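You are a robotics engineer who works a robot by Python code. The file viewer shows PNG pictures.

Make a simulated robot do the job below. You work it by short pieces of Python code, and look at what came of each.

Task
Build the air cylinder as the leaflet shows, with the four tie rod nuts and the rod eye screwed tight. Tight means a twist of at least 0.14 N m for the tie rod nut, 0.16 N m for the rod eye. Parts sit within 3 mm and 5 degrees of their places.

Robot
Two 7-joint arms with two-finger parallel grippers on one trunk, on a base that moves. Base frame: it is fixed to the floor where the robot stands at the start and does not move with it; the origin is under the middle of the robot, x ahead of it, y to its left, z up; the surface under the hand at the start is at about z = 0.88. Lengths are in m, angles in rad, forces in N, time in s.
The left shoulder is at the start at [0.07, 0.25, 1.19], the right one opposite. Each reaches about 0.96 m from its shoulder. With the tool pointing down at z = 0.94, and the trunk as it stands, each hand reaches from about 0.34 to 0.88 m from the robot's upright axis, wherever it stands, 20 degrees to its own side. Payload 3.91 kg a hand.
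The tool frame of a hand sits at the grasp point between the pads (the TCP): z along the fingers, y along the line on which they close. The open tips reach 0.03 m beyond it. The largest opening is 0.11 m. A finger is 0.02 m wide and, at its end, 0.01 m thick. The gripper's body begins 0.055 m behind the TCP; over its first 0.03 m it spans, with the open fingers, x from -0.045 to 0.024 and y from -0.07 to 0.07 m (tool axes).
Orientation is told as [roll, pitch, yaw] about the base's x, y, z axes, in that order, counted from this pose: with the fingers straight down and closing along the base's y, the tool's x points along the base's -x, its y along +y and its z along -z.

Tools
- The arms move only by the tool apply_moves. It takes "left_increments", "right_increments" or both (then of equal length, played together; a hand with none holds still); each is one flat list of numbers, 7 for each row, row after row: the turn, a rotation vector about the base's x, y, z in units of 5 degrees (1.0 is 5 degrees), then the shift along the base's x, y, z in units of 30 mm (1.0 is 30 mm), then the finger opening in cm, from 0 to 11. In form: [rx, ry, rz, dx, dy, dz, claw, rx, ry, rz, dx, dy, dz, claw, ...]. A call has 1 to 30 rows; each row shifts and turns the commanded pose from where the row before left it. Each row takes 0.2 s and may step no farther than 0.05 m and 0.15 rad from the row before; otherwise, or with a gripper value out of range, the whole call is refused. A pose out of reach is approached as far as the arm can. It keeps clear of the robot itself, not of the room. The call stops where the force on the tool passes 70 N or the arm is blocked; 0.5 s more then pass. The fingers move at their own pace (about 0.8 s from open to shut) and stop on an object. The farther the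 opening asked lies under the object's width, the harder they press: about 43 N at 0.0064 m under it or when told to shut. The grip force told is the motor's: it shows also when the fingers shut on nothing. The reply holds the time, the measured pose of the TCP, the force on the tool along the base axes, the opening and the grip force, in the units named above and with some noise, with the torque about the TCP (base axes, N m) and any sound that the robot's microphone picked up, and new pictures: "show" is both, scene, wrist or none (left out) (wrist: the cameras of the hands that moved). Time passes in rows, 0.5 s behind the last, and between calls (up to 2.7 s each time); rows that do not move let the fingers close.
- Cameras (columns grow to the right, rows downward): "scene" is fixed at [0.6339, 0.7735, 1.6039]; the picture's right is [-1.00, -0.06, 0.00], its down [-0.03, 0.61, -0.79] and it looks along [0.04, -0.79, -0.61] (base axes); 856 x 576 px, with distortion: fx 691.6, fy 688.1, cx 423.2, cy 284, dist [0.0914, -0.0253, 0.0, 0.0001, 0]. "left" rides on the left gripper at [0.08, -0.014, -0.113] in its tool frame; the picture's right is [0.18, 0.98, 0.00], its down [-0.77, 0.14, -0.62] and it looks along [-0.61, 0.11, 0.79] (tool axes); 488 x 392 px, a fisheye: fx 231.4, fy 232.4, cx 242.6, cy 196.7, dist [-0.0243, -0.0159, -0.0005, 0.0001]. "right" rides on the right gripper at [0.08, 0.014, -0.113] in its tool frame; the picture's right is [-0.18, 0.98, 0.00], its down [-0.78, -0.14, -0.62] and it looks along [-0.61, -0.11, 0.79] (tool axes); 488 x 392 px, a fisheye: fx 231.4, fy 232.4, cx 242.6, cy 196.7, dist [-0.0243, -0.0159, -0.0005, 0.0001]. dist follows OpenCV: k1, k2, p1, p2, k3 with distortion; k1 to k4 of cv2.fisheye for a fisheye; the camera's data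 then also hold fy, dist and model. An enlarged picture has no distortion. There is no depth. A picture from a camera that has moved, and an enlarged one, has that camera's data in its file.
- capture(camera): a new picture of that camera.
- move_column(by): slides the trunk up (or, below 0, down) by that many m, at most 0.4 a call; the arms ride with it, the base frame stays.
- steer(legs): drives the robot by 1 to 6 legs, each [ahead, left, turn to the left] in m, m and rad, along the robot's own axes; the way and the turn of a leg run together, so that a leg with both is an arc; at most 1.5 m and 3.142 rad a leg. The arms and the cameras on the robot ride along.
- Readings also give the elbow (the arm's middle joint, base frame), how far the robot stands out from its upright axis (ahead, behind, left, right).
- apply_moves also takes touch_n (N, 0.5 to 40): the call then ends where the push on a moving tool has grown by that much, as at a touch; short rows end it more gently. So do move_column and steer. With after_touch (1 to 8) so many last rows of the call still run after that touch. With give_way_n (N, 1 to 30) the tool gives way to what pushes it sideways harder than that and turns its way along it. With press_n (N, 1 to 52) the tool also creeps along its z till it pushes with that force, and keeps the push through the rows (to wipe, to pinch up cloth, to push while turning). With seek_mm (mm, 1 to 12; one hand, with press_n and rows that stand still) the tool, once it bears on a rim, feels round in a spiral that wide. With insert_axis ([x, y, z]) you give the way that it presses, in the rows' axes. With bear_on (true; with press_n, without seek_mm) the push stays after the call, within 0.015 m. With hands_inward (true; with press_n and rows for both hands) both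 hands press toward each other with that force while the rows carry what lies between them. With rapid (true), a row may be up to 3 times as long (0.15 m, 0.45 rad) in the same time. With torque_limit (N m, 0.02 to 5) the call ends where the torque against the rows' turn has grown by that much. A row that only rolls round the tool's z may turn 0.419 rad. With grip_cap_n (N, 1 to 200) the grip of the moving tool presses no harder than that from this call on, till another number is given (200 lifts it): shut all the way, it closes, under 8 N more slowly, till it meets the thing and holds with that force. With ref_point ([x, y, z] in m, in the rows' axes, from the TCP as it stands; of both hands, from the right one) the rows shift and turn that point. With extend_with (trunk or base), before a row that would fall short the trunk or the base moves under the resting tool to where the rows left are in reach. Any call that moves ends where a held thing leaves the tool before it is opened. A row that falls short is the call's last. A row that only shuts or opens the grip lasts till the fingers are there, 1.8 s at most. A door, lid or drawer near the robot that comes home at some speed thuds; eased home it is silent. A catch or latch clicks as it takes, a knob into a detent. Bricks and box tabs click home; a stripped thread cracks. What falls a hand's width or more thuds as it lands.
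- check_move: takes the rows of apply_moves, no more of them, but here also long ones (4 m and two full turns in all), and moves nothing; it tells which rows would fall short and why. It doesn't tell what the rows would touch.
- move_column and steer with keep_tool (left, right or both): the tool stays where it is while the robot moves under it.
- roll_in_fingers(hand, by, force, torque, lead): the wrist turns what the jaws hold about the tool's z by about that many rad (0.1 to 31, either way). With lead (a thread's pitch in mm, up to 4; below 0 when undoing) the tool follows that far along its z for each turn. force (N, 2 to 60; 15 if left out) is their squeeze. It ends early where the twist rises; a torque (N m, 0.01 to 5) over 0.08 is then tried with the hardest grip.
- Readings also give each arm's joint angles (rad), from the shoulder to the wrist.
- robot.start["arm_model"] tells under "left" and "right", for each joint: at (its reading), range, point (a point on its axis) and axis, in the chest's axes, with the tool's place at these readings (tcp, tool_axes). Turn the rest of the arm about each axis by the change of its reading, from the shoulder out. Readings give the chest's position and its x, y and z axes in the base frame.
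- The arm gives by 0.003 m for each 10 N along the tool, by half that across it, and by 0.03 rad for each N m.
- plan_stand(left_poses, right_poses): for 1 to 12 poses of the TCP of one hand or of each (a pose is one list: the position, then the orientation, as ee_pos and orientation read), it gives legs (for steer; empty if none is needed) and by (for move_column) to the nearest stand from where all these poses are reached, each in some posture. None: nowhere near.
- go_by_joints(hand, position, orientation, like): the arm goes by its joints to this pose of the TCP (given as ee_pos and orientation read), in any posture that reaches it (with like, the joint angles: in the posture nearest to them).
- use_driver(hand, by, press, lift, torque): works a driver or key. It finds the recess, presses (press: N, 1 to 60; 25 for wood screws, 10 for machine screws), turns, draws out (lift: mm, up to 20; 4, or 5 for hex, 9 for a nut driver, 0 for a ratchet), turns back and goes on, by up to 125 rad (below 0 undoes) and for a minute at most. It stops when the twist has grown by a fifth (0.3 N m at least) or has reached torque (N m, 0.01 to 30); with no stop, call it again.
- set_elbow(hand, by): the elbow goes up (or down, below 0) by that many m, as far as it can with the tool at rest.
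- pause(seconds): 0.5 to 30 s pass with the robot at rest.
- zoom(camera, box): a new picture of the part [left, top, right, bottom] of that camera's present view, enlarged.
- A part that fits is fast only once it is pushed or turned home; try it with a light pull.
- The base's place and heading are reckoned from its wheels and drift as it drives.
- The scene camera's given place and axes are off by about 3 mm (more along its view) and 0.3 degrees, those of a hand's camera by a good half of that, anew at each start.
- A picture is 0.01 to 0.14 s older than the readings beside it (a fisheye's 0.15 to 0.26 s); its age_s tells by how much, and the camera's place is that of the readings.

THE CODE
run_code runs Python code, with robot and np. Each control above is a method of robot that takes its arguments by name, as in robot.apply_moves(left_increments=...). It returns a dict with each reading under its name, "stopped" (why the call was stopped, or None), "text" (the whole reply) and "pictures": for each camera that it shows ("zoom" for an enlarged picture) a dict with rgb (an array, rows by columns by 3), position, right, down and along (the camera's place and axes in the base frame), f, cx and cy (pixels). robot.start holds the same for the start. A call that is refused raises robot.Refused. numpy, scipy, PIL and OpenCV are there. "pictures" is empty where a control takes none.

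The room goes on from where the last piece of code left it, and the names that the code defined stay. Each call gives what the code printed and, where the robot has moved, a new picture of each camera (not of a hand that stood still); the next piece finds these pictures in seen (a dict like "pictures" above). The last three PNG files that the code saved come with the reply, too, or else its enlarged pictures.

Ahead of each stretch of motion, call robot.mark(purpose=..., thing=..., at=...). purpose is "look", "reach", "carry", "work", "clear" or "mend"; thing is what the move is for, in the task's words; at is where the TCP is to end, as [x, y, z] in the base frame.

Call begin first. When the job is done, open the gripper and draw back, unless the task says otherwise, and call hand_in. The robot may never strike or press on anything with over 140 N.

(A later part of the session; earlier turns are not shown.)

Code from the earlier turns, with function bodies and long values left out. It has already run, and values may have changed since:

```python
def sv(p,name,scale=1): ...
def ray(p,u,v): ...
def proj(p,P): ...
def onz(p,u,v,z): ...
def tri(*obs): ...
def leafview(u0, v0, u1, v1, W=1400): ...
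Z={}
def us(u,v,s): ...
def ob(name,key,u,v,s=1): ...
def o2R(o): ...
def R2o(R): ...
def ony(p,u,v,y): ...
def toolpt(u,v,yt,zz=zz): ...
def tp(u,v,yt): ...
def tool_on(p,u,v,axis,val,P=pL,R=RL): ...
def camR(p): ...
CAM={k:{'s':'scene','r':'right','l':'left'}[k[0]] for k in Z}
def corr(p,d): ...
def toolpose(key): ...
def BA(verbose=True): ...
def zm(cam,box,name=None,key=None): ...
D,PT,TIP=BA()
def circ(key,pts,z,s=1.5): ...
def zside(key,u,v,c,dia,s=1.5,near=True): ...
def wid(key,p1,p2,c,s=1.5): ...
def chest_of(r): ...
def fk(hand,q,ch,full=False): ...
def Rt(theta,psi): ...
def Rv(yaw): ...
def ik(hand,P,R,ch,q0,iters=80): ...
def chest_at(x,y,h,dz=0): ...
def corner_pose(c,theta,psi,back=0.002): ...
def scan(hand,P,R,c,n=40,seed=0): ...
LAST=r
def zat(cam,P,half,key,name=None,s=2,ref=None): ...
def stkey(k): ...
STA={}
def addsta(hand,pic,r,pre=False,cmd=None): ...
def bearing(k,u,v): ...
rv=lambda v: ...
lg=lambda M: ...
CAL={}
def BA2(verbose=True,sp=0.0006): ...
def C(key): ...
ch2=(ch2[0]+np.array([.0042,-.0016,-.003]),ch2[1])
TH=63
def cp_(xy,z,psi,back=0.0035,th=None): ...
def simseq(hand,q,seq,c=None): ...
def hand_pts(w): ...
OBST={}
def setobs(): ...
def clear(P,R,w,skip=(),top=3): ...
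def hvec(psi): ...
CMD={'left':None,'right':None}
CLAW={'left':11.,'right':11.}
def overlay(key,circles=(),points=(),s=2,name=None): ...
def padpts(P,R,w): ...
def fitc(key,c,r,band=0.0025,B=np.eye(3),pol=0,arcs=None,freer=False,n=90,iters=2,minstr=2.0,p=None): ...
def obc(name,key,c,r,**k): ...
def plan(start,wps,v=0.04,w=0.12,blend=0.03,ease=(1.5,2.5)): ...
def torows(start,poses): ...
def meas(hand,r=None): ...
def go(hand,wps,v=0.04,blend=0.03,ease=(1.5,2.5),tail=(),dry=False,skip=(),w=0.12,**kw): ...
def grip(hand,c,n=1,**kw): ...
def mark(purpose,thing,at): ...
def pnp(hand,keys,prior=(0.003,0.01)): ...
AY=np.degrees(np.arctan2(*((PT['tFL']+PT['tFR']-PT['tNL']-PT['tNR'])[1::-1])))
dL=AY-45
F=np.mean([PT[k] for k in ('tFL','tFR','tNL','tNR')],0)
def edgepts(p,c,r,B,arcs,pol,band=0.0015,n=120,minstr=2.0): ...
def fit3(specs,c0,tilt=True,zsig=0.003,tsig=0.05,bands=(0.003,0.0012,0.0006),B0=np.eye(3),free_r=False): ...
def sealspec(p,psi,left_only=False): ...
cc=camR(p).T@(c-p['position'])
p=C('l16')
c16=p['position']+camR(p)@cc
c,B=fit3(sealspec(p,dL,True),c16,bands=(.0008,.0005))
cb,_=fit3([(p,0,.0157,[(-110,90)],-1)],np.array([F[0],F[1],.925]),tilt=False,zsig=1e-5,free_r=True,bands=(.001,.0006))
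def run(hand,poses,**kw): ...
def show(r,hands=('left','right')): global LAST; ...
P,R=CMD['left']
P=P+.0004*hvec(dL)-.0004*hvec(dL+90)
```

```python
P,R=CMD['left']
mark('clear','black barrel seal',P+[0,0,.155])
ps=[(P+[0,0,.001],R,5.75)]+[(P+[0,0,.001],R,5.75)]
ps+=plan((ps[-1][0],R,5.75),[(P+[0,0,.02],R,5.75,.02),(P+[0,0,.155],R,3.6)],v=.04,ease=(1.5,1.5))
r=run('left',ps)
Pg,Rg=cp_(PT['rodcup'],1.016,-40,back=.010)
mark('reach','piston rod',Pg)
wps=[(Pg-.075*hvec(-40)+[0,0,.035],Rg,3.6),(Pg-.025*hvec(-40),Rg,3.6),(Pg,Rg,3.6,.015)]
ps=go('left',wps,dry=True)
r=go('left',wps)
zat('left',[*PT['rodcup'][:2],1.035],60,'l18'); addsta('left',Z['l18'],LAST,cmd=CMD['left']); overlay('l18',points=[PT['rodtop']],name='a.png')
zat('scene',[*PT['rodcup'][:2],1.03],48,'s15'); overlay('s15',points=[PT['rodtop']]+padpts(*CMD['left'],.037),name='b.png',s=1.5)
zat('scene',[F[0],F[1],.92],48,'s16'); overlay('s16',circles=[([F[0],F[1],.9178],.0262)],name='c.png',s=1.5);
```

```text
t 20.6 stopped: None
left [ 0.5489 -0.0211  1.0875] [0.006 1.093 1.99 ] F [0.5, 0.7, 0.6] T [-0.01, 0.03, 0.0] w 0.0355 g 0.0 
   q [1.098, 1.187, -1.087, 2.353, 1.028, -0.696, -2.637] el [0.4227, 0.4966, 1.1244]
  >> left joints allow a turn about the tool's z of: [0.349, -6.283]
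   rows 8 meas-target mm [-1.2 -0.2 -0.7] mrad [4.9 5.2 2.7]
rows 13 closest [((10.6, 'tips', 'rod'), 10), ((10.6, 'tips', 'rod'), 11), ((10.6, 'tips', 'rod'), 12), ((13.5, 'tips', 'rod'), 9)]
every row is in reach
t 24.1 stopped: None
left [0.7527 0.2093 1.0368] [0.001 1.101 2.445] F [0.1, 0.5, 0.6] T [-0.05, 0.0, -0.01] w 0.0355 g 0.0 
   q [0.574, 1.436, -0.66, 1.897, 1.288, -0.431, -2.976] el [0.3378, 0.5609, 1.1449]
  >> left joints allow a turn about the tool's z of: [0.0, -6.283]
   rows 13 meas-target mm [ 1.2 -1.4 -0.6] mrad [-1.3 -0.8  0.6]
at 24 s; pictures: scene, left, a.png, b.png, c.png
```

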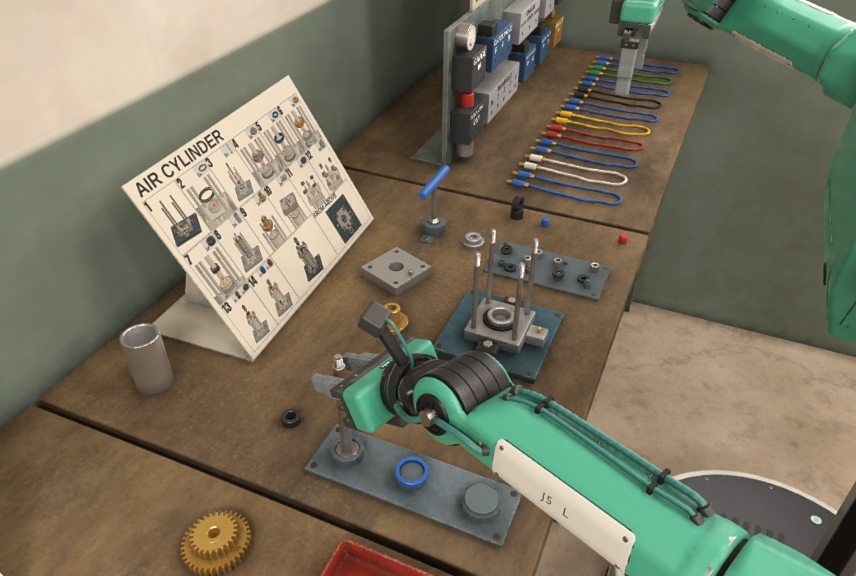

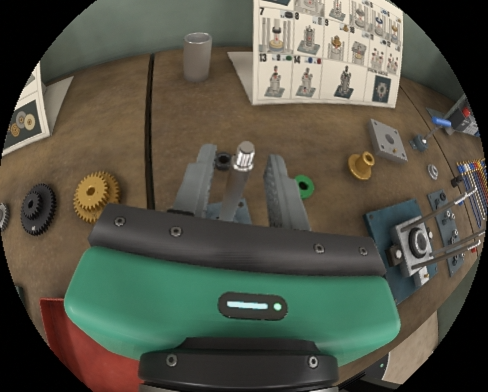

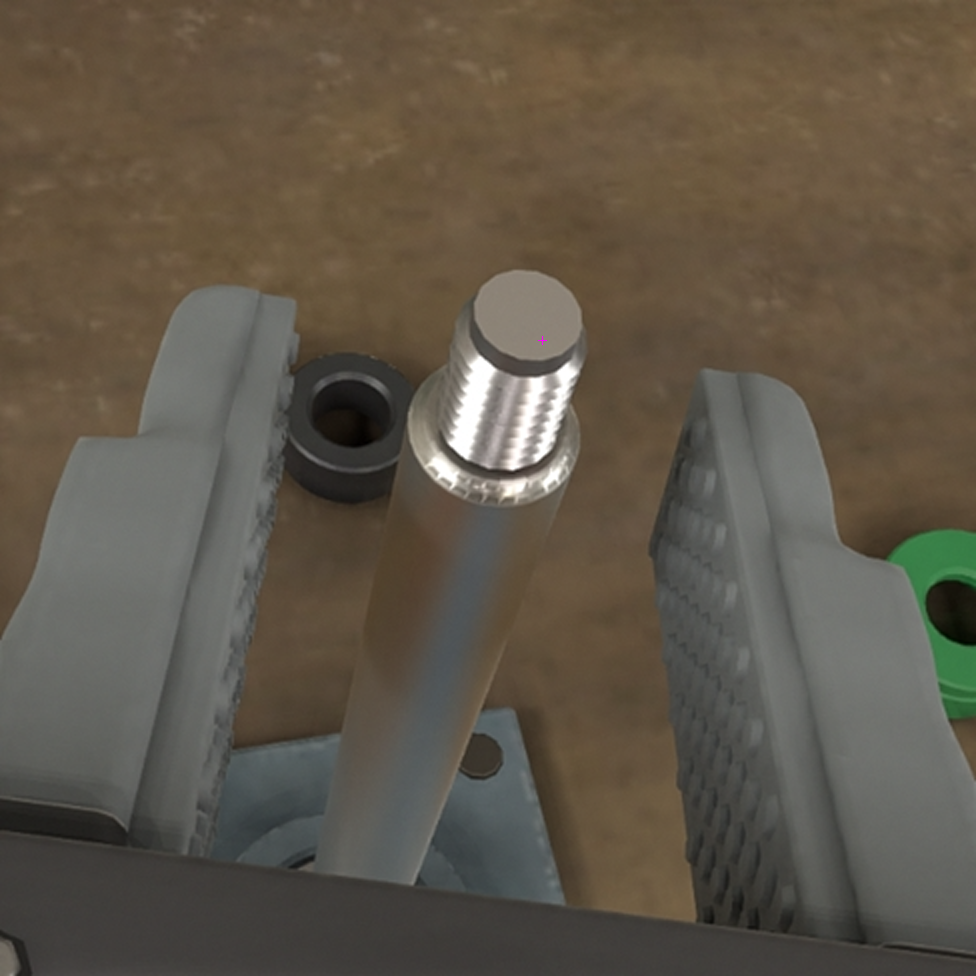

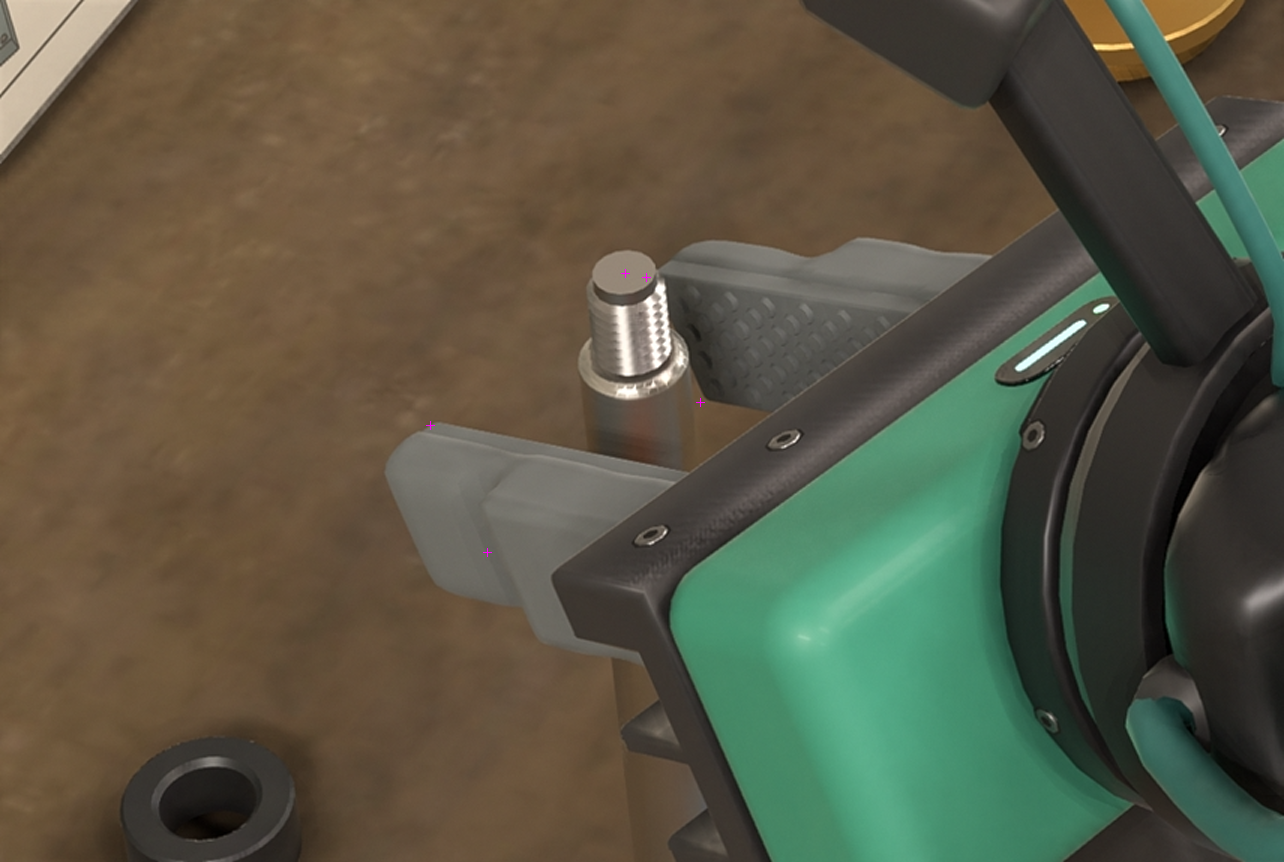

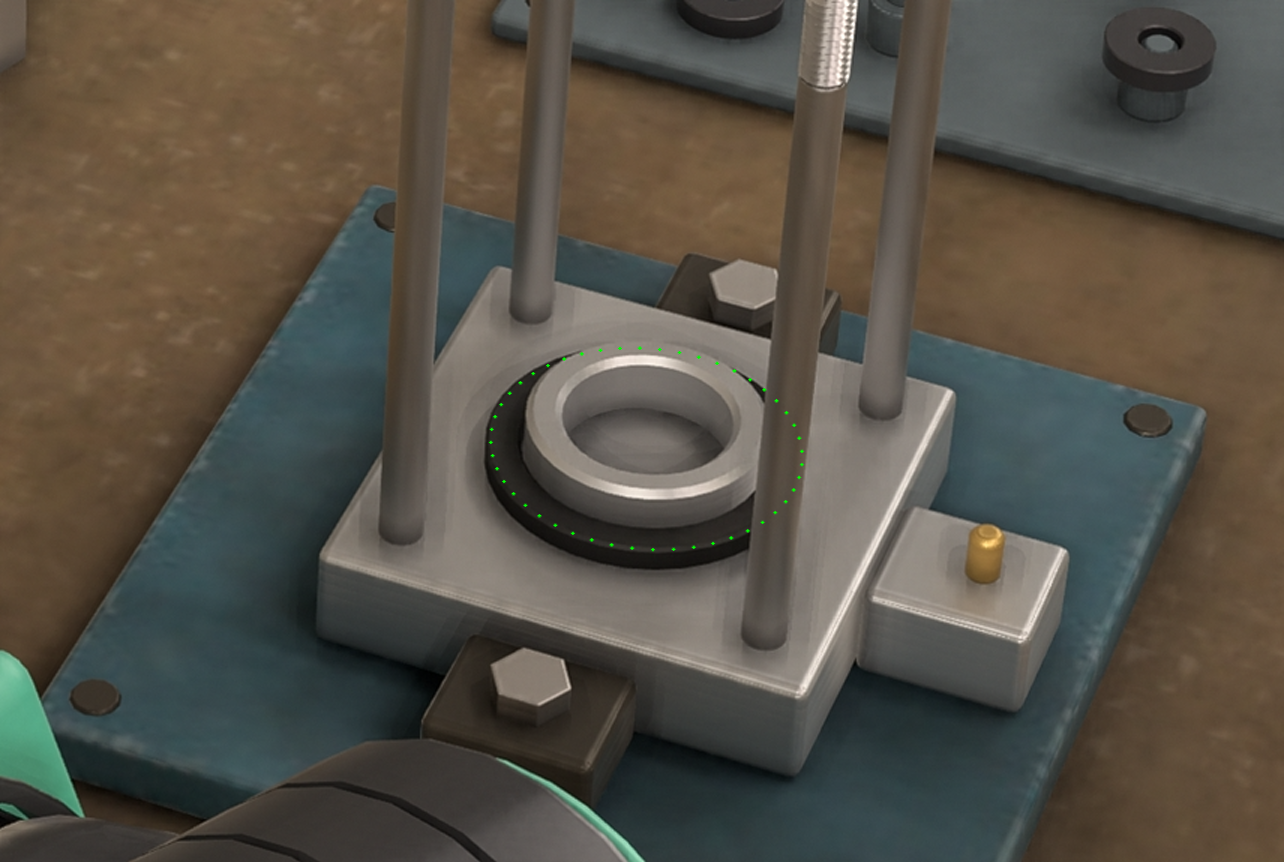

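```python
def usecmd(key,wcmd=0.75):
    hand=CAM[key]; k=stkey(key)
    if k not in STA: addsta(hand,Z[key],LAST,cmd=CMD[hand])
    S=STA[k]; P,R=S['cmd']; P=wcmd*P+(1-wcmd)*S['p']; R=rv(.5*lg(S['R']@R.T))@R
    t,Rc=CAL['T'][hand]; S['fit']=(P+R@t,R@Rc); S['tool']=(P,R); return C(key)
def hz(hand,P,half,key,name=None,s=2):
    ref=robot.capture(camera=hand)['pictures'][hand]; zat(hand,P,half,key,ref=ref); p=usecmd(key)
    if name: sv(p,name,s)
    return p
p=usecmd('l18'); X=onz(p,*us(527,315,2),PT['rodtop'][2]); P,R=STA[stkey('l18')]['tool']; d=R.T@(X-P); print(X,PT['rodtop'],'tool',d*1e3)
P,R=CMD['left']; P=P+R[:,1]*d[1]*(abs(d[1])>0.0004)
r=run('left',[(P,R,2.4),(P,R,0)],grip_cap_n=40)
RODOFF=R.T@(np.array([*PT['rodcup'][:2],0.887])-Pg)  # collar bottom in the tool frame
bh=hvec(AY+90); zc=0.930
def tcp_for(X,R,off): return np.array(X)-R@off
R2=Rt(TH,-48)
mark('carry','piston rod',tcp_for([F[0],F[1],.913],R2,RODOFF))
wps=[(P+[0,0,.058],R,0,.018),(tcp_for([*(F+.11*bh)[:2],.948],R2,RODOFF),R2,0,.035),(tcp_for([F[0],F[1],.945],R2,RODOFF),R2,0,.03),(tcp_for([F[0],F[1],zc],R2,RODOFF),R2,0,.01)]
ps=go('left',wps,dry=.014,skip=('rod',),blend=.025)
print('collar path',[np.round(p_+R_@RODOFF,3).tolist() for p_,R_,c in ps])
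```

```text
[0.7623 0.2031 1.0591] [0.7599 0.2038 1.0591] tool [25.2235 -1.1603  1.4174]
t 24.8 stopped: None
left [0.7515 0.2117 1.0365] [0.005 1.101 2.449] F [-0.4, 0.2, 0.4] T [-0.08, -0.01, 0.02] w 0.0132 g 43.0 
   q [0.574, 1.438, -0.661, 1.894, 1.299, -0.428, -2.985] el [0.3372, 0.5598, 1.1412]
  >> left joints allow a turn about the tool's z of: [0.0, -6.283]
   rows 2 meas-target mm [-0.8  0.1 -0.9] mrad [-2.7  0.3  1.1]
rows 16 closest [((24.6, 'tips', 'tFL'), 15), ((25.4, 'tips', 'tFL'), 14), ((27.5, 'tips', 'tFL'), 12), ((28.4, 'tips', 'tFL'), 13)]
every row is in reach
collar path [[0.761, 0.205, 0.893], [0.761, 0.205, 0.909], [0.76, 0.204, 0.927], [0.747, 0.193, 0.945], [0.721, 0.17, 0.946], [0.695, 0.148, 0.946], [0.669, 0.125, 0.947], [0.643, 0.103, 0.947], [0.616, 0.08, 0.948], [0.596, 0.055, 0.948], [0.584, 0.028, 0.947], [0.573, 0.0, 0.946], [0.563, -0.026, 0.945], [0.558, -0.038, 0.938], [0.558, -0.038, 0.932], [0.558, -0.038, 0.93]]
at 25 s; pictures: scene, left
```

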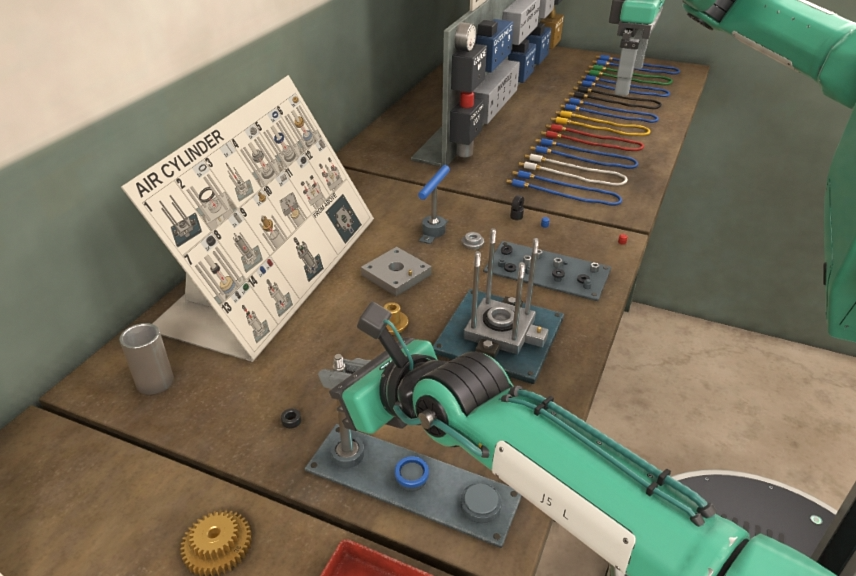

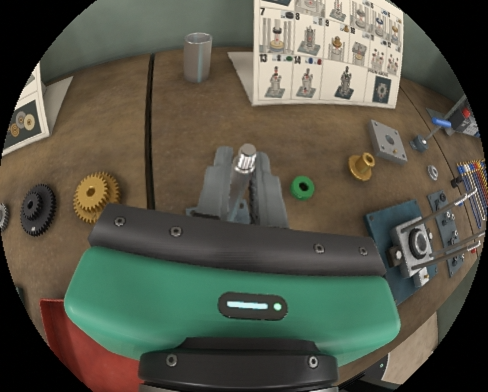

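```python
r=go('left',wps,blend=.025)
cb0=np.array([F[0],F[1],zc])
zat('scene',[F[0],F[1],.935],48,'s17'); overlay('s17',circles=[(cb0,.0138),(cb0+[0,0,.012],.0138)],name='a.png',s=1.5)
zat('right',[F[0],F[1],.93],14,'r7'); overlay('r7',circles=[(cb0,.0138),(cb0+[0,0,.012],.0138),([F[0],F[1],.925],.0192)],name='b.png',s=2)
hz('left',[F[0],F[1],1.0],60,'l19','c.png');
```

```text
t 28.3 stopped: None
left [ 0.5517 -0.0305  1.0796] [0.003 1.099 2.304] F [0.0, 0.2, -2.5] T [0.02, 0.02, 0.02] w 0.0132 g 43.2 
   q [0.782, 0.937, -0.754, 2.44, 0.611, -1.173, -2.349] el [0.4407, 0.4372, 1.0226]
  >> left joints allow a turn about the tool's z of: [1.745, -3.665]
   rows 16 meas-target mm [ 0.6 -0.9 -0.8] mrad [-0.5  1.4 -2.5]
at 28 s; pictures: scene, left, a.png, b.png, c.png
```

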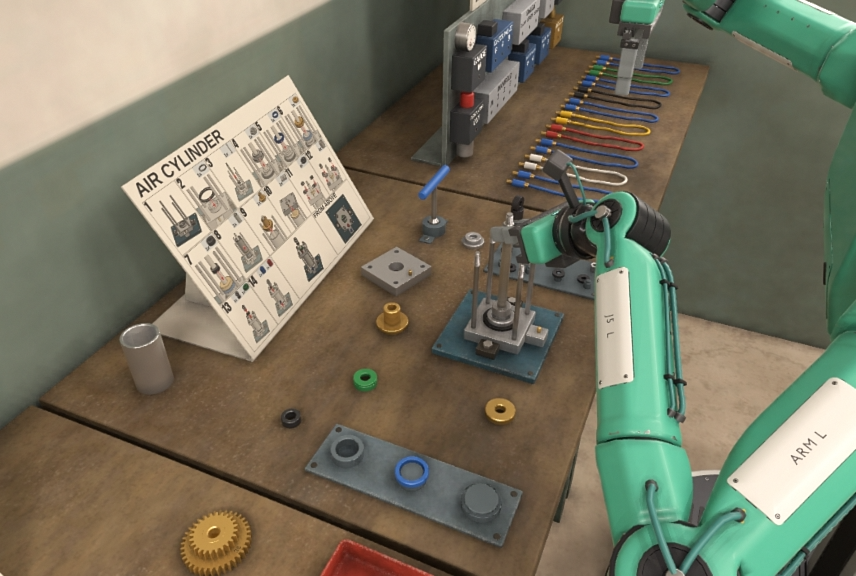

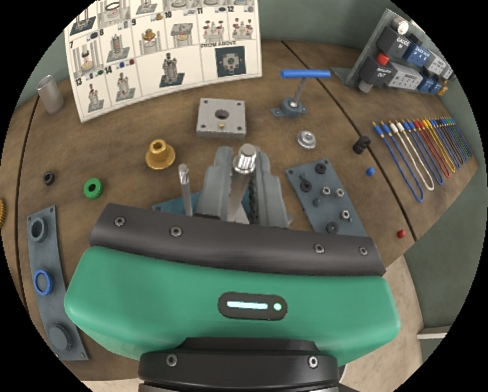

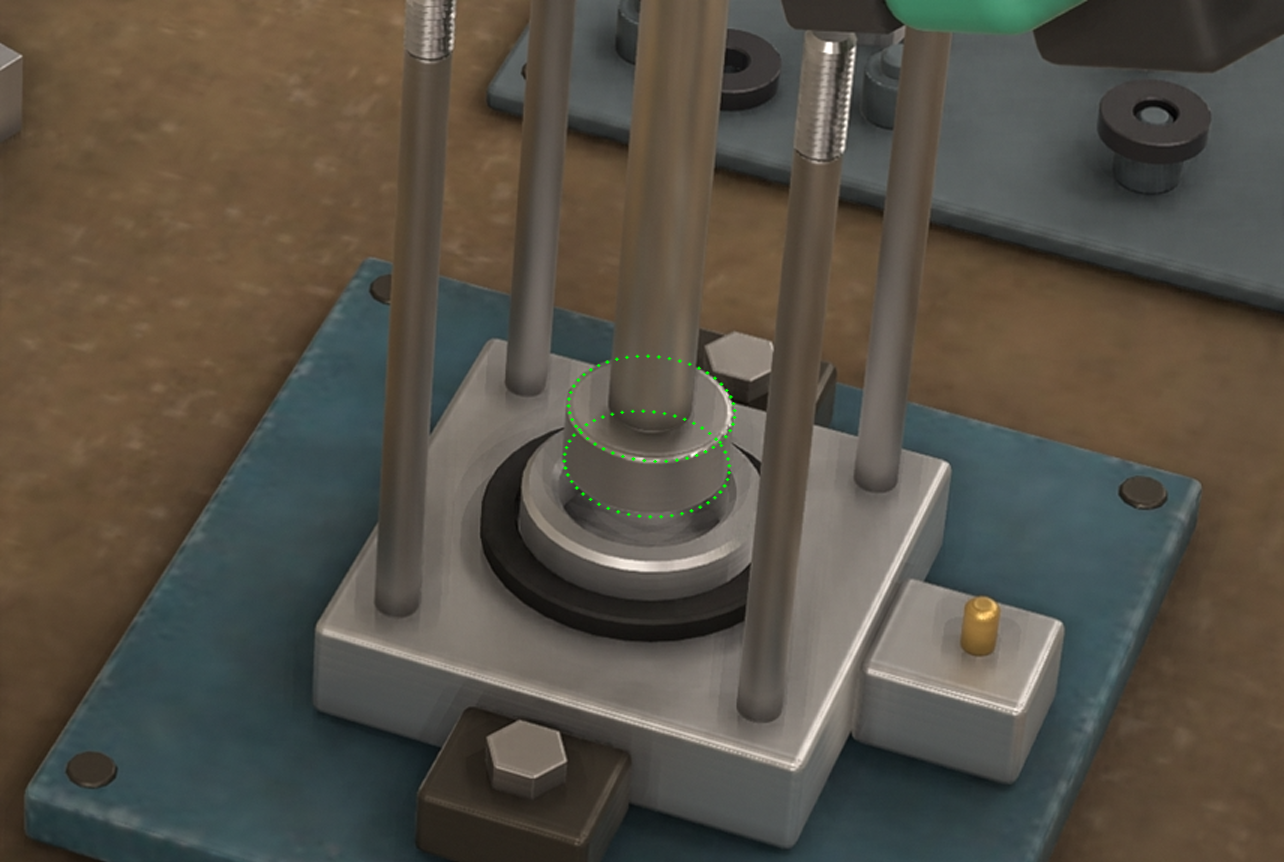

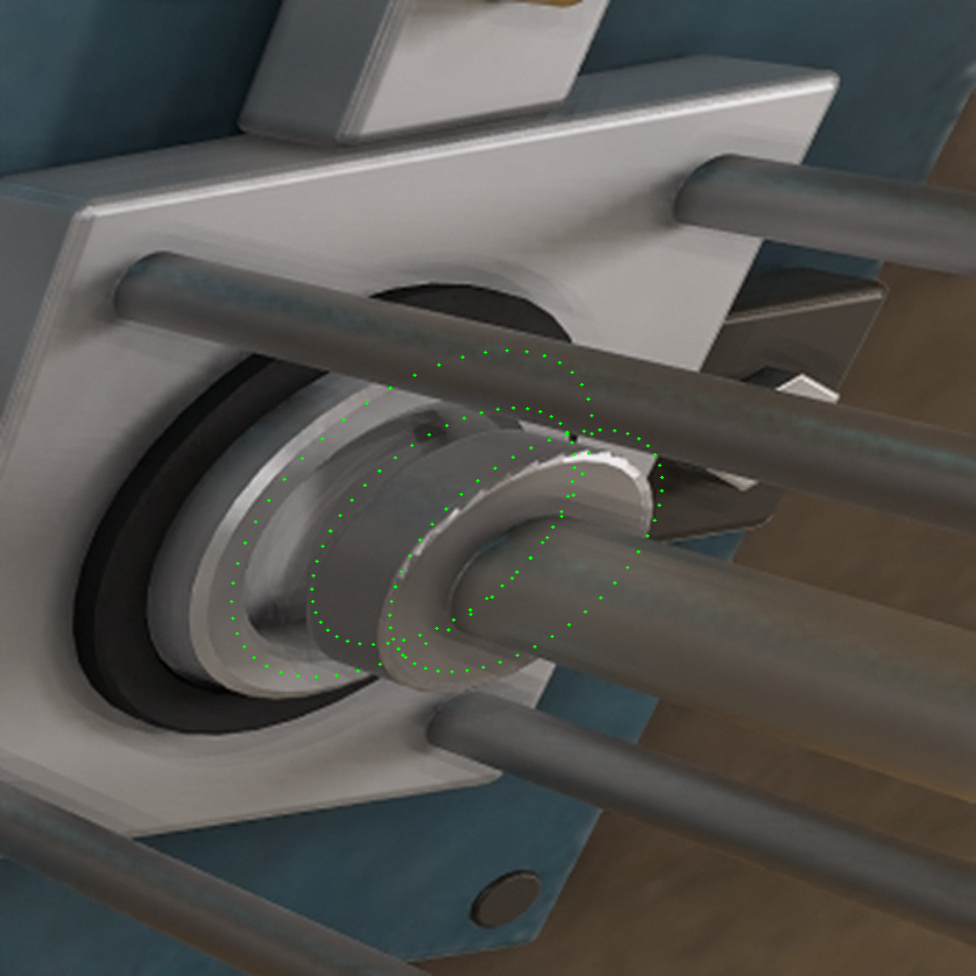

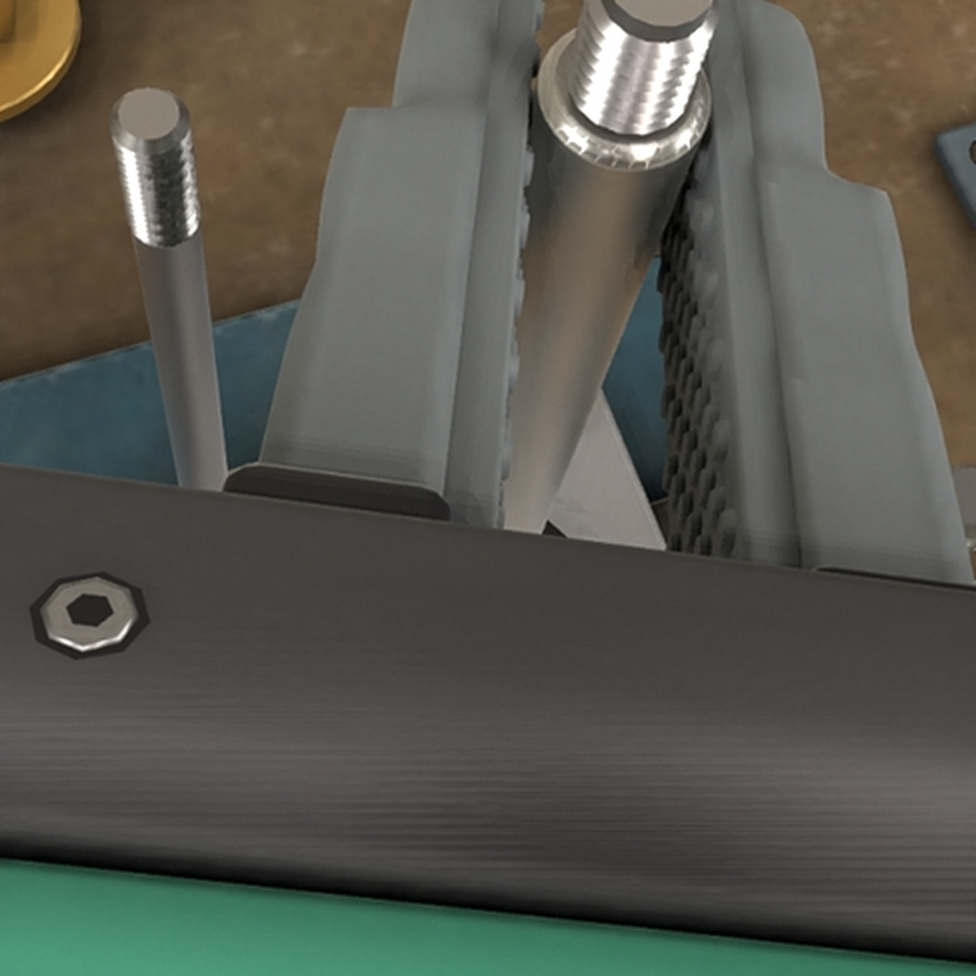

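```python
def pick_fit(key,pts,z,s):
    c,d=circ(key,pts,z,s); return np.array([c[0],c[1],z]),d
# boss: outer edge of the top face; collar: outer edge of its top face
b_s,d1=pick_fit('s17',[(527,500),(545,535),(590,555),(645,561),(700,555),(745,528),(545,460)],.925,1.5)
c_s,d2=pick_fit('s17',[(571,405),(585,436),(615,453),(650,457),(690,451),(720,432),(729,410),(590,371),(712,376)],.942,1.5)
b_r,d3=pick_fit('r7',[(205,615),(213,660),(250,688),(300,693),(225,545),(262,482),(310,428),(360,390)],.925,2)
c_r,d4=pick_fit('r7',[(383,640),(400,678),(440,688),(490,678),(400,585),(440,535),(500,490),(560,463),(610,463),(642,490),(648,520)],.942,2)
print(b_s,d1,c_s,d2,b_r,d3,c_r,d4)
def shifted(key,true,seen_):
    q=dict(C(key)); q['position']=np.array(q['position'])+true-seen_; return q
bt=np.array([F[0],F[1],.925])
X=tri((shifted('s17',bt,b_s),*proj(C('s17'),c_s)[0]),(shifted('r7',bt,b_r),*proj(C('r7'),c_r)[0])); print(X,(X[0]-bt)*1e3)
overlay('s17',circles=[(b_s,d1/2000),(c_s,d2/2000)],name='a.png',s=1.5);overlay('r7',circles=[(b_r,d3/2000),(c_r,d4/2000)],name='b.png');
```

```text
[ 0.5596 -0.0354  0.925 ] 36.6 [ 0.5587 -0.038   0.942 ] 26.63 [ 0.5584 -0.0387  0.925 ] 42.08 [ 0.5611 -0.0386  0.942 ] 26.47
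(array([ 0.5586, -0.0389,  0.9439]), [np.float64(0.98), np.float64(0.98)]) [ 0.1774 -1.1646 18.8764]
at 28 s; pictures: a.png, b.png
```

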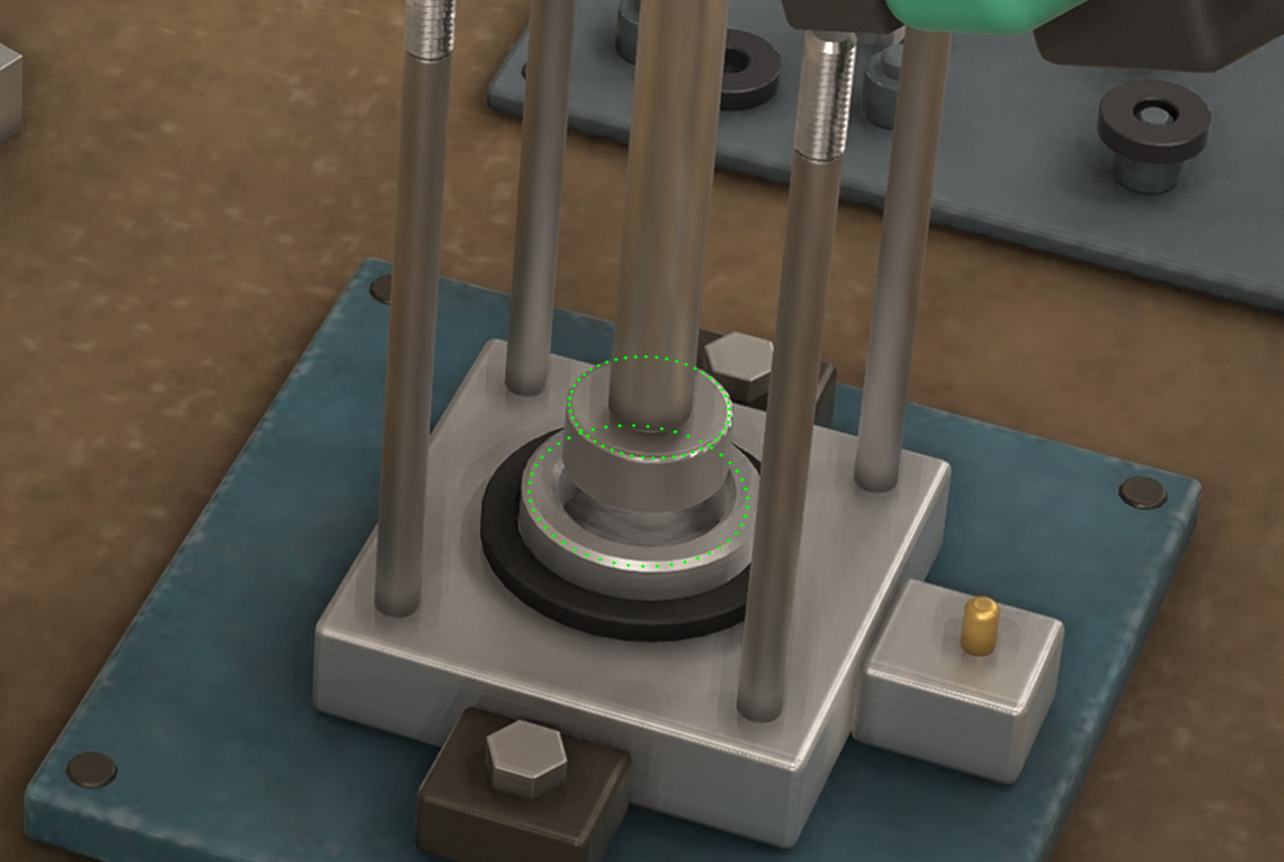

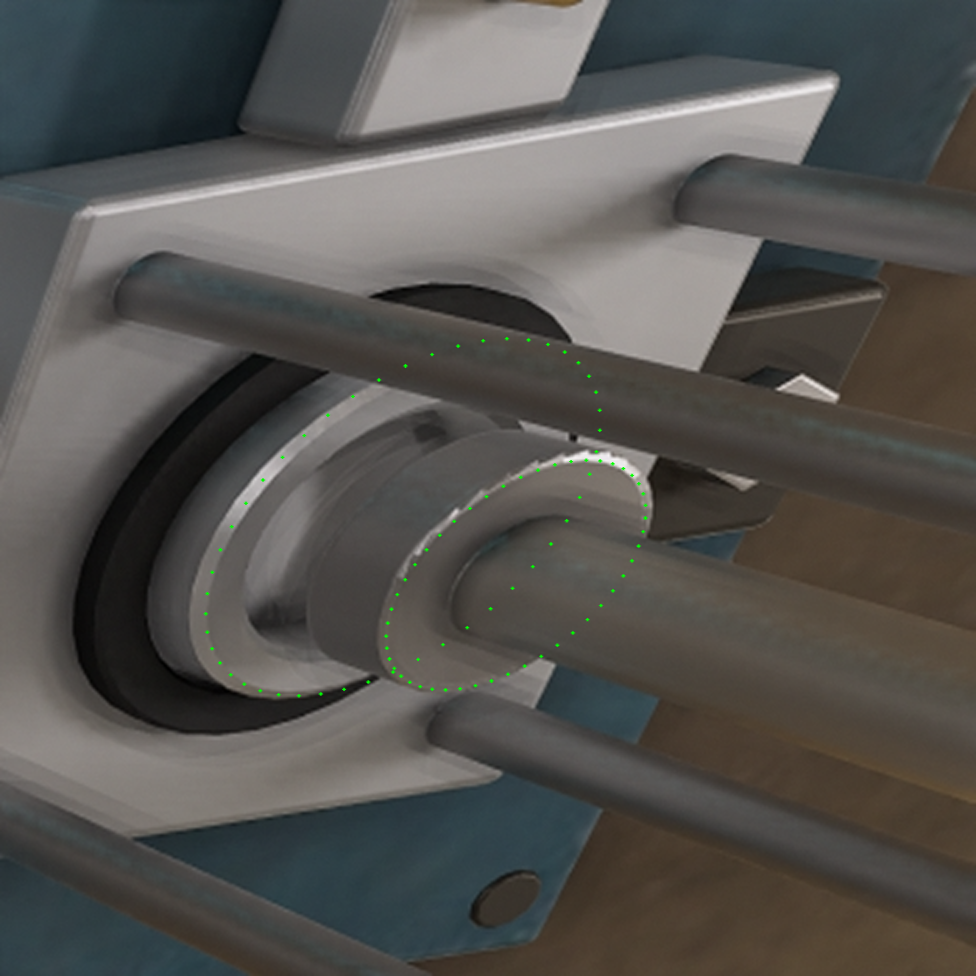

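```python
P,R=CMD['left']
r=go('left',[(P+[0,0,-.021],R,0)],v=.004,ease=(.5,.5),touch_n=8)
zat('scene',[F[0],F[1],.935],48,'s17'); overlay('s17',circles=[([F[0],F[1],.925],.0138)],name='a.png',s=1.5);
```

```text
t 30.4 stopped: stopped in row 6 (left hand): the force on the tool changed by as much as was asked; the commanded pose now lies on the row's line, as far along as the tool got
left [ 0.5511 -0.0294  1.0622] [0.001 1.104 2.304] F [0.0, 0.3, -0.6] T [0.05, -0.01, -0.02] w 0.0132 g 42.7 
   q [0.737, 0.946, -0.77, 2.436, 0.557, -1.129, -2.344] el [0.4268, 0.4424, 1.0155]
  >> left joints allow a turn about the tool's z of: [1.745, -3.665]
   rows 6 meas-target mm [0.  0.2 2.8] mrad [-3.6 -2.6 -0.7]
at 30 s; pictures: scene, left, a.png
```

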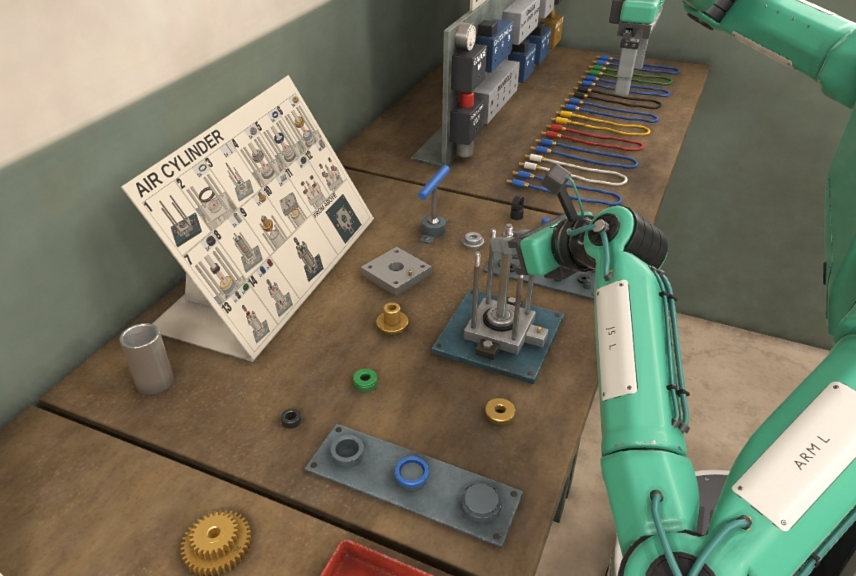

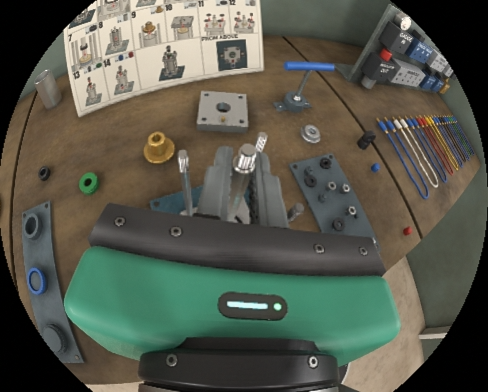

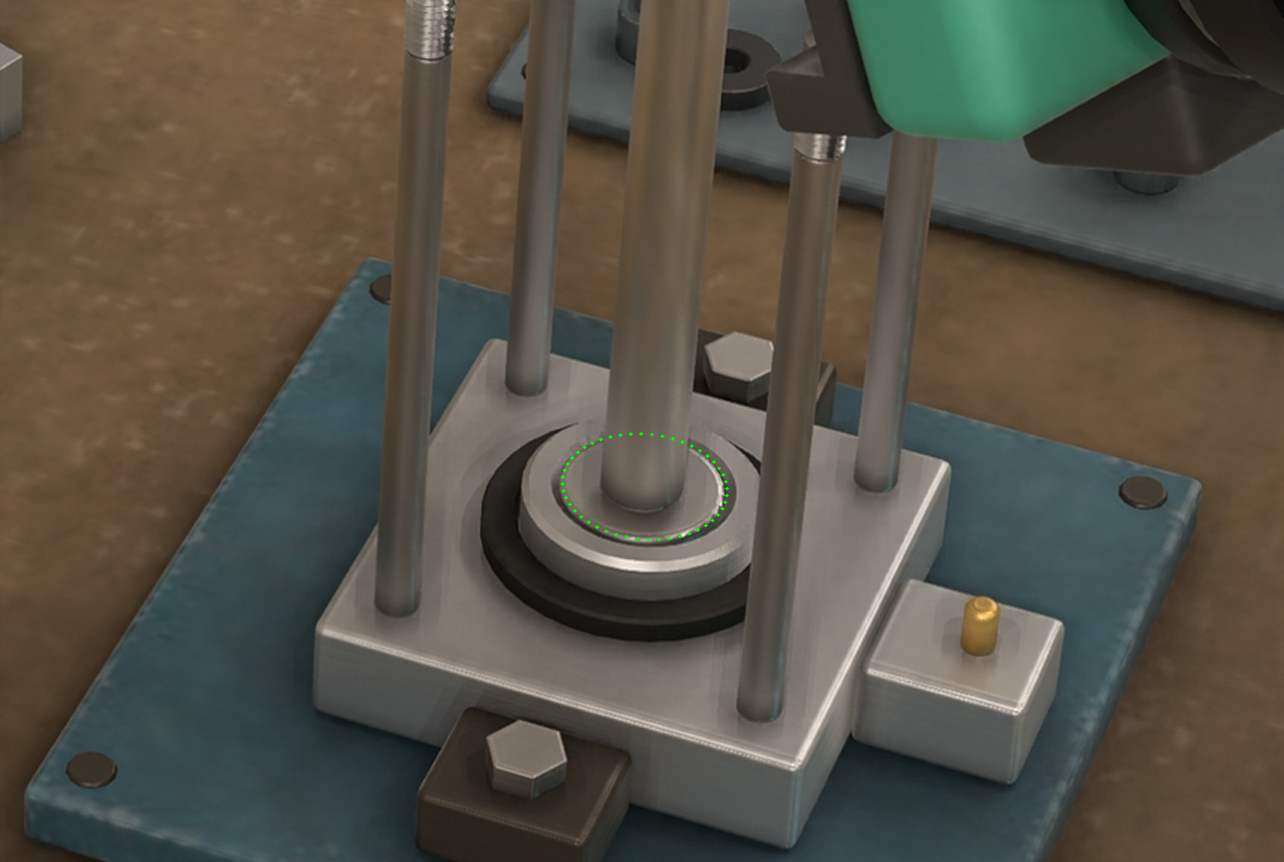

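```python
OBST['rod']=(F[0],F[1],.007,1.085); OBST['sealped']=(*PT['sealpeg'][:2],.024,.901)
P,R=CMD['left']; q=np.array(LAST['left_joint angles'])
for psi in (-25,-35,-50):
    print(psi, clear(*cp_(PT['blue'],.897,psi),.056,skip=('blue',)))
    simseq('left',q,[('back',(P-.06*hvec(-48)+[0,0,.02],R)),('blue+',cp_(PT['blue'],.95,psi)),('blue',cp_(PT['blue'],.897,psi)),('fixhi',cp_(F,1.1,dL)),('fixlo',cp_(F,.935,dL))])
print(PT['pist'])
for psi in (5,15,24): print(psi,clear(*cp_(PT['pist'],.8835,psi),.056,skip=('pist',),top=4),clear(*cp_(PT['pist'],.8895,psi),.046,skip=('pist',),top=2))
P1,R1=cp_(PT['pist'],.97,15); P1=P1-.01*hvec(15)
q1,e,el=ik('right',P1,R1,ch2,[1.6,.7,-1.9,1.97,0.2,-.63,-1.7]); print(q1,e,el,P1)
q0=np.array(LAST['right_joint angles'])
for s in np.linspace(0,1,11):
    P,R,pts,_=fk('right',q0+(q1-q0)*s,ch2,True); print(round(s,1),P,R[:,2],pts[3],pts[5],clear(P,R,.11,top=1))
```

```text
-25 [(4.6, 'box', 'sealped'), (14.2, 'tips', 'table'), (21.0, 'rail', 'sealped')]
back     [ 0.67  1.08 -0.62  2.51  0.72 -1.09 -2.38] [0.41 0.48 1.04] min|j6| 1.09 maxstep 0.09 err 0.0254
blue+    [ 0.13  1.7  -0.62  2.19 -0.07 -0.48 -1.44] [0.31 0.58 1.23] min|j6| 0.48 maxstep 0.15 err 0.0193
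blue     [ 0.11  1.59 -0.68  2.13 -0.21 -0.49 -1.41] [0.31 0.58 1.18] min|j6| 0.49 maxstep 0.07 err 0.0000
fixhi    [ 0.84  1.05 -0.65  2.35  1.14 -0.94 -2.78] [0.43 0.47 1.06] min|j6| 0.46 maxstep 0.18 err 0.0001
fixlo    [ 0.47  1.05 -0.76  2.26  0.81 -0.62 -2.85] [0.38 0.49 1.  ] min|j6| 0.62 maxstep 0.07 err 0.0000
-35 [(4.6, 'box', 'sealped'), (14.2, 'tips', 'table'), (21.0, 'rail', 'sealped')]
back     [ 0.67  1.08 -0.62  2.51  0.72 -1.09 -2.38] [0.41 0.48 1.04] min|j6| 1.09 maxstep 0.09 err 0.0254
blue+    [ 0.34  1.71 -0.82  2.12 -0.12 -0.23 -1.48] [0.3  0.58 1.23] min|j6| 0.23 maxstep 0.16 err 0.0175
blue     [ 0.42  1.62 -0.99  2.06 -0.38 -0.25 -1.32] [0.31 0.58 1.19] min|j6| 0.24 maxstep 0.14 err 0.0001
fixhi    [ 0.86  1.07 -0.67  2.35  1.14 -0.93 -2.77] [0.43 0.47 1.06] min|j6| 0.25 maxstep 0.22 err 0.0001
fixlo    [ 0.49  1.06 -0.79  2.26  0.8  -0.61 -2.83] [0.38 0.49 1.01] min|j6| 0.61 maxstep 0.07 err 0.0000
-50 [(6.6, 'box', 'sealped'), (14.2, 'tips', 'table'), (21.0, 'rail', 'sealped')]
back     [ 0.67  1.08 -0.62  2.51  0.72 -1.09 -2.38] [0.41 0.48 1.04] min|j6| 1.09 maxstep 0.09 err 0.0254
blue+    [ 0.1   1.76 -0.62  1.99  0.44  0.15 -2.12] [0.31 0.57 1.25] min|j6| 0.01 maxstep 0.15 err 0.0158
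blue     [ 0.11  1.63 -0.67  1.93  0.42  0.14 -2.21] [0.31 0.58 1.2 ] min|j6| 0.14 maxstep 0.06 err 0.0000
fixhi    [-0.64  2.14  0.56  2.35  0.48 -0.24 -1.72] [0.41 0.47 1.36] min|j6| 0.02 maxstep 0.16 err 0.0001
fixlo    [-1.15  2.19  0.57  2.26 -0.52 -0.44 -1.04] [0.48 0.43 1.27] min|j6| 0.28 maxstep 0.31 err 0.0001
[ 0.5967 -0.291   0.8961]
5 [(0.7, 'tips', 'table'), (9.6, 'fing', 'w4'), (10.1, 'box', 'table'), (13.1, 'fing', 'table')] [(6.7, 'tips', 'table'), (15.0, 'fing', 'w4')]
15 [(0.7, 'rail', 'eye'), (0.7, 'tips', 'table'), (6.9, 'fing', 'w4'), (10.1, 'box', 'table')] [(0.7, 'rail', 'eye'), (6.7, 'tips', 'table')]
24 [(-6.2, 'rail', 'eye'), (0.7, 'tips', 'table'), (7.0, 'fing', 'w4'), (10.1, 'wrist', 'eye')] [(-2.1, 'rail', 'eye'), (6.7, 'tips', 'table')]
[ 1.6106  0.7441 -1.926   2.0097  0.2644 -0.6244 -1.6934] 3.4172216326741863e-06 [ 0.177  -0.609   1.1927] [ 0.5702 -0.2981  0.9914]
0.0 [ 0.3558 -0.3519  1.196 ] [-0.0001  0.0001 -1.    ] [ 0.1574 -0.6177  1.2208] [ 0.3559 -0.352   1.386 ] [(271.3, 'tips', 'eye')]
0.1 [ 0.3606 -0.2964  1.1755] [-0.0591  0.2656 -0.9623] [ 0.16   -0.6167  1.2182] [ 0.3719 -0.347   1.3583] [(237.9, 'tips', 'red')]
0.2 [ 0.3643 -0.2447  1.168 ] [-0.1122  0.5153 -0.8497] [ 0.1625 -0.6156  1.2155] [ 0.3856 -0.3427  1.3294] [(208.4, 'tips', 'tNR')]
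0.3 [ 0.3736 -0.2014  1.1707] [-0.1231  0.7253 -0.6775] [ 0.1648 -0.6146  1.2128] [ 0.397  -0.3392  1.2993] [(189.5, 'tips', 'tNR')]
0.4 [ 0.3933 -0.1701  1.1778] [-0.0662  0.8763 -0.4773] [ 0.167  -0.6137  1.21  ] [ 0.4059 -0.3366  1.2684] [(177.6, 'tips', 'tNR')]
0.5 [ 0.4249 -0.1536  1.1817] [ 0.0661  0.9546 -0.2904] [ 0.169  -0.6128  1.2071] [ 0.4124 -0.335   1.2368] [(158.8, 'tips', 'rod')]
0.6 [ 0.4656 -0.1533  1.175 ] [ 0.2597  0.9528 -0.1576] [ 0.1709 -0.6119  1.2042] [ 0.4163 -0.3343  1.2048] [(135.2, 'tips', 'tNR')]
0.7 [ 0.5091 -0.1694  1.1522] [ 0.4813  0.8699 -0.1083] [ 0.1727 -0.6111  1.2013] [ 0.4177 -0.3347  1.1727] [(102.4, 'tips', 'tNR')]
0.8 [ 0.5467 -0.2007  1.1116] [ 0.6852  0.7121 -0.1532] [ 0.1742 -0.6103  1.1984] [ 0.4165 -0.336   1.1406] [(88.3, 'tips', 'tFR')]
0.9 [ 0.5694 -0.2449  1.0558] [ 0.8242  0.4925 -0.2797] [ 0.1757 -0.6096  1.1955] [ 0.4128 -0.3385  1.1089] [(68.0, 'tips', 'drv2')]
1.0 [ 0.5702 -0.2981  0.9914] [ 0.8607  0.2306 -0.454 ] [ 0.177  -0.609   1.1927] [ 0.4066 -0.3419  1.0776] [(31.6, 'tips', 'drv3')]
at 30 s; pictures: none, as the robot has not moved
```

```python
P,R=CMD['left']
Pg,Rg=cp_(PT['blue'],.8975,-28)
ps=[(P,R,2.6),(P,R,4.0)]
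ps+=plan((P,R,4.0),[(P+[-.012,.04,.03],R,5.4,.025),(*cp_([.63,.17],1.05,-35),5.4),(Pg+[0,0,.045],Rg,5.4),(Pg,Rg,5.4,.014)],v=.04)
print(len(ps),sorted((clear(p_,R_,c/100,('blue',),1)[0],i) for i,(p_,R_,c) in enumerate(ps))[:6])
print(robot.check_move(left_increments=torows(CMD['left'],ps))['text'])
```

```text
17 [((5.1, 'box', 'sealped'), 16), ((5.1, 'fing', 'tNR'), 1), ((6.0, 'tips', 'rod'), 0), ((6.7, 'tips', 'rod'), 3), ((7.8, 'box', 'sealped'), 15), ((8.3, 'tips', 'tFL'), 2)]
every row is in reach
at 30 s; pictures: scene
```

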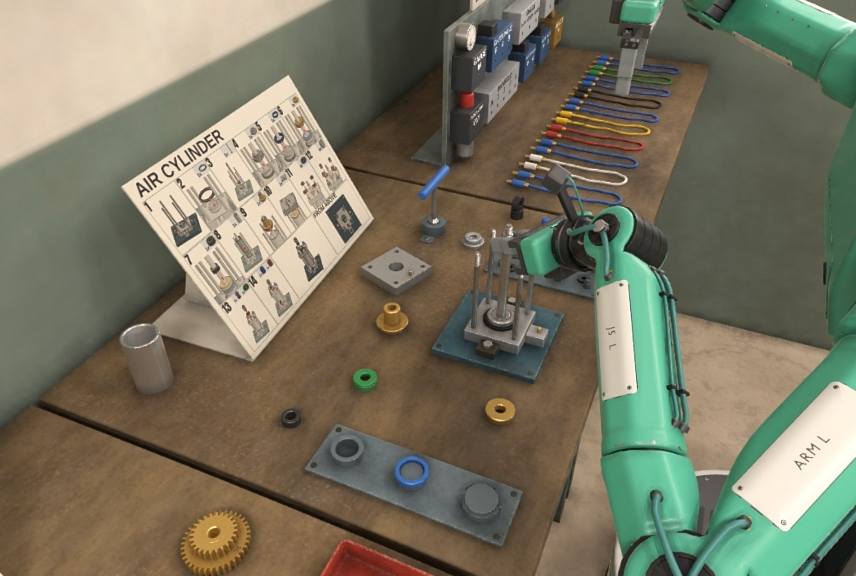

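```python
P,R=CMD['left']
Pc=P+[-.006,.024,.056]
mark('clear','piston rod',Pc)
ps=[(P,R,2.4),(P+[0,0,.002],R,3.2)]+plan((P+[0,0,.002],R,3.2),[(Pc,R,3.6)],v=.025,ease=(1,1))
print(sorted((clear(p_,R_,c/100,(),1)[0],i) for i,(p_,R_,c) in enumerate(ps))[:3])
r=run('left',ps)
mark('reach','blue piston seal',Pg)
r=go('left',[(*cp_([.62,.15],1.085,-36),5.4),(Pg+[0,0,.045],Rg,5.4),(Pg,Rg,5.4,.014)],v=.042,blend=.05)
p=hz('left',PT['blue'],55,'l20'); overlay('l20',circles=[(PT['blue'],.0196),(PT['blue'],.0158)],name='a.png')
P1,R1=cp_(PT['pist'],.965,5); P1=P1-.025*hvec(5)
q1,e,el=ik('right',P1,R1,ch2,[1.6,.7,-1.9,1.97,0.2,-.63,-1.7]); print(q1,e,el,P1)
print(min(clear(*fk('right',q0+(q1-q0)*s,ch2),.11,top=1) for s in np.linspace(0,1,21)))
mark('reach','piston',cp_(PT['pist'],.8895,5)[0])
r=robot.go_by_joints(hand='right',position=[float(x) for x in P1],orientation=[float(x) for x in R2o(R1)],like=[float(x) for x in q1])
CMD['right']=(P1,R1); show(r,['right'])
hz('right',PT['pist']+[0,.02,0],75,'r8'); overlay('r8',points=[PT[k] for k in ('pist','trFR','trFL','w3','w4','pegF','drvS','hR','hF','hN','hL')],name='b.png')
zat('scene',[F[0],F[1],1.06],48,'s18'); overlay('s18',points=[[F[0],F[1],1.085]]+padpts(P1,R1,.111),name='c.png',s=1.5);
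```

```text
[((4.2, 'tips', 'rod'), 3), ((5.0, 'tips', 'rod'), 0), ((5.1, 'tips', 'rod'), 4)]
t 32.2 stopped: None
left [ 0.5451 -0.0057  1.1192] [0.005 1.1   2.304] F [-0.2, 0.1, -0.2] T [0.01, -0.02, -0.02] w 0.0353 g 0.0 
   q [0.853, 1.023, -0.693, 2.482, 0.759, -1.182, -2.344] el [0.4344, 0.4607, 1.0566]
  >> left joints allow a turn about the tool's z of: [0.873, -4.363]
   rows 6 meas-target mm [ 0.  -0.1  1. ] mrad [-1.8  1.4 -4.3]
t 35.5 stopped: None
left [0.6616 0.2445 0.9186] [0.01  1.1   2.661] F [0.2, -0.5, 0.1] T [0.01, 0.0, -0.01] w 0.0542 g 0.0 
   q [0.499, 1.588, -1.061, 2.107, -0.229, -0.41, -1.419] el [0.3082, 0.5784, 1.1852]
  >> left joints allow a turn about the tool's z of: [1.571, -4.363]
   rows 14 meas-target mm [ 0.2 -0.1 -0.3] mrad [-4.2  1.7 -0.8]
[ 1.5474  0.7206 -1.874   2.084   0.2171 -0.8941 -1.5989] 3.2846353205488495e-05 [ 0.1852 -0.604   1.1741] [ 0.5544 -0.2947  0.9864]
[(53.2, 'tips', 'drv3')]
t 40.4 stopped: None
right [ 0.5536 -0.2949  0.9861] [ 0.001  1.104 -3.05 ] F [0.4, 0.1, 0.7] T [-0.04, -0.01, 0.02] w 0.1101 g 0.1 
   q [1.552, 0.728, -1.869, 2.087, 0.218, -0.892, -1.604] el [0.1784, -0.6041, 1.1735]
at 40 s; pictures: scene, right, left, a.png, b.png, c.png
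```

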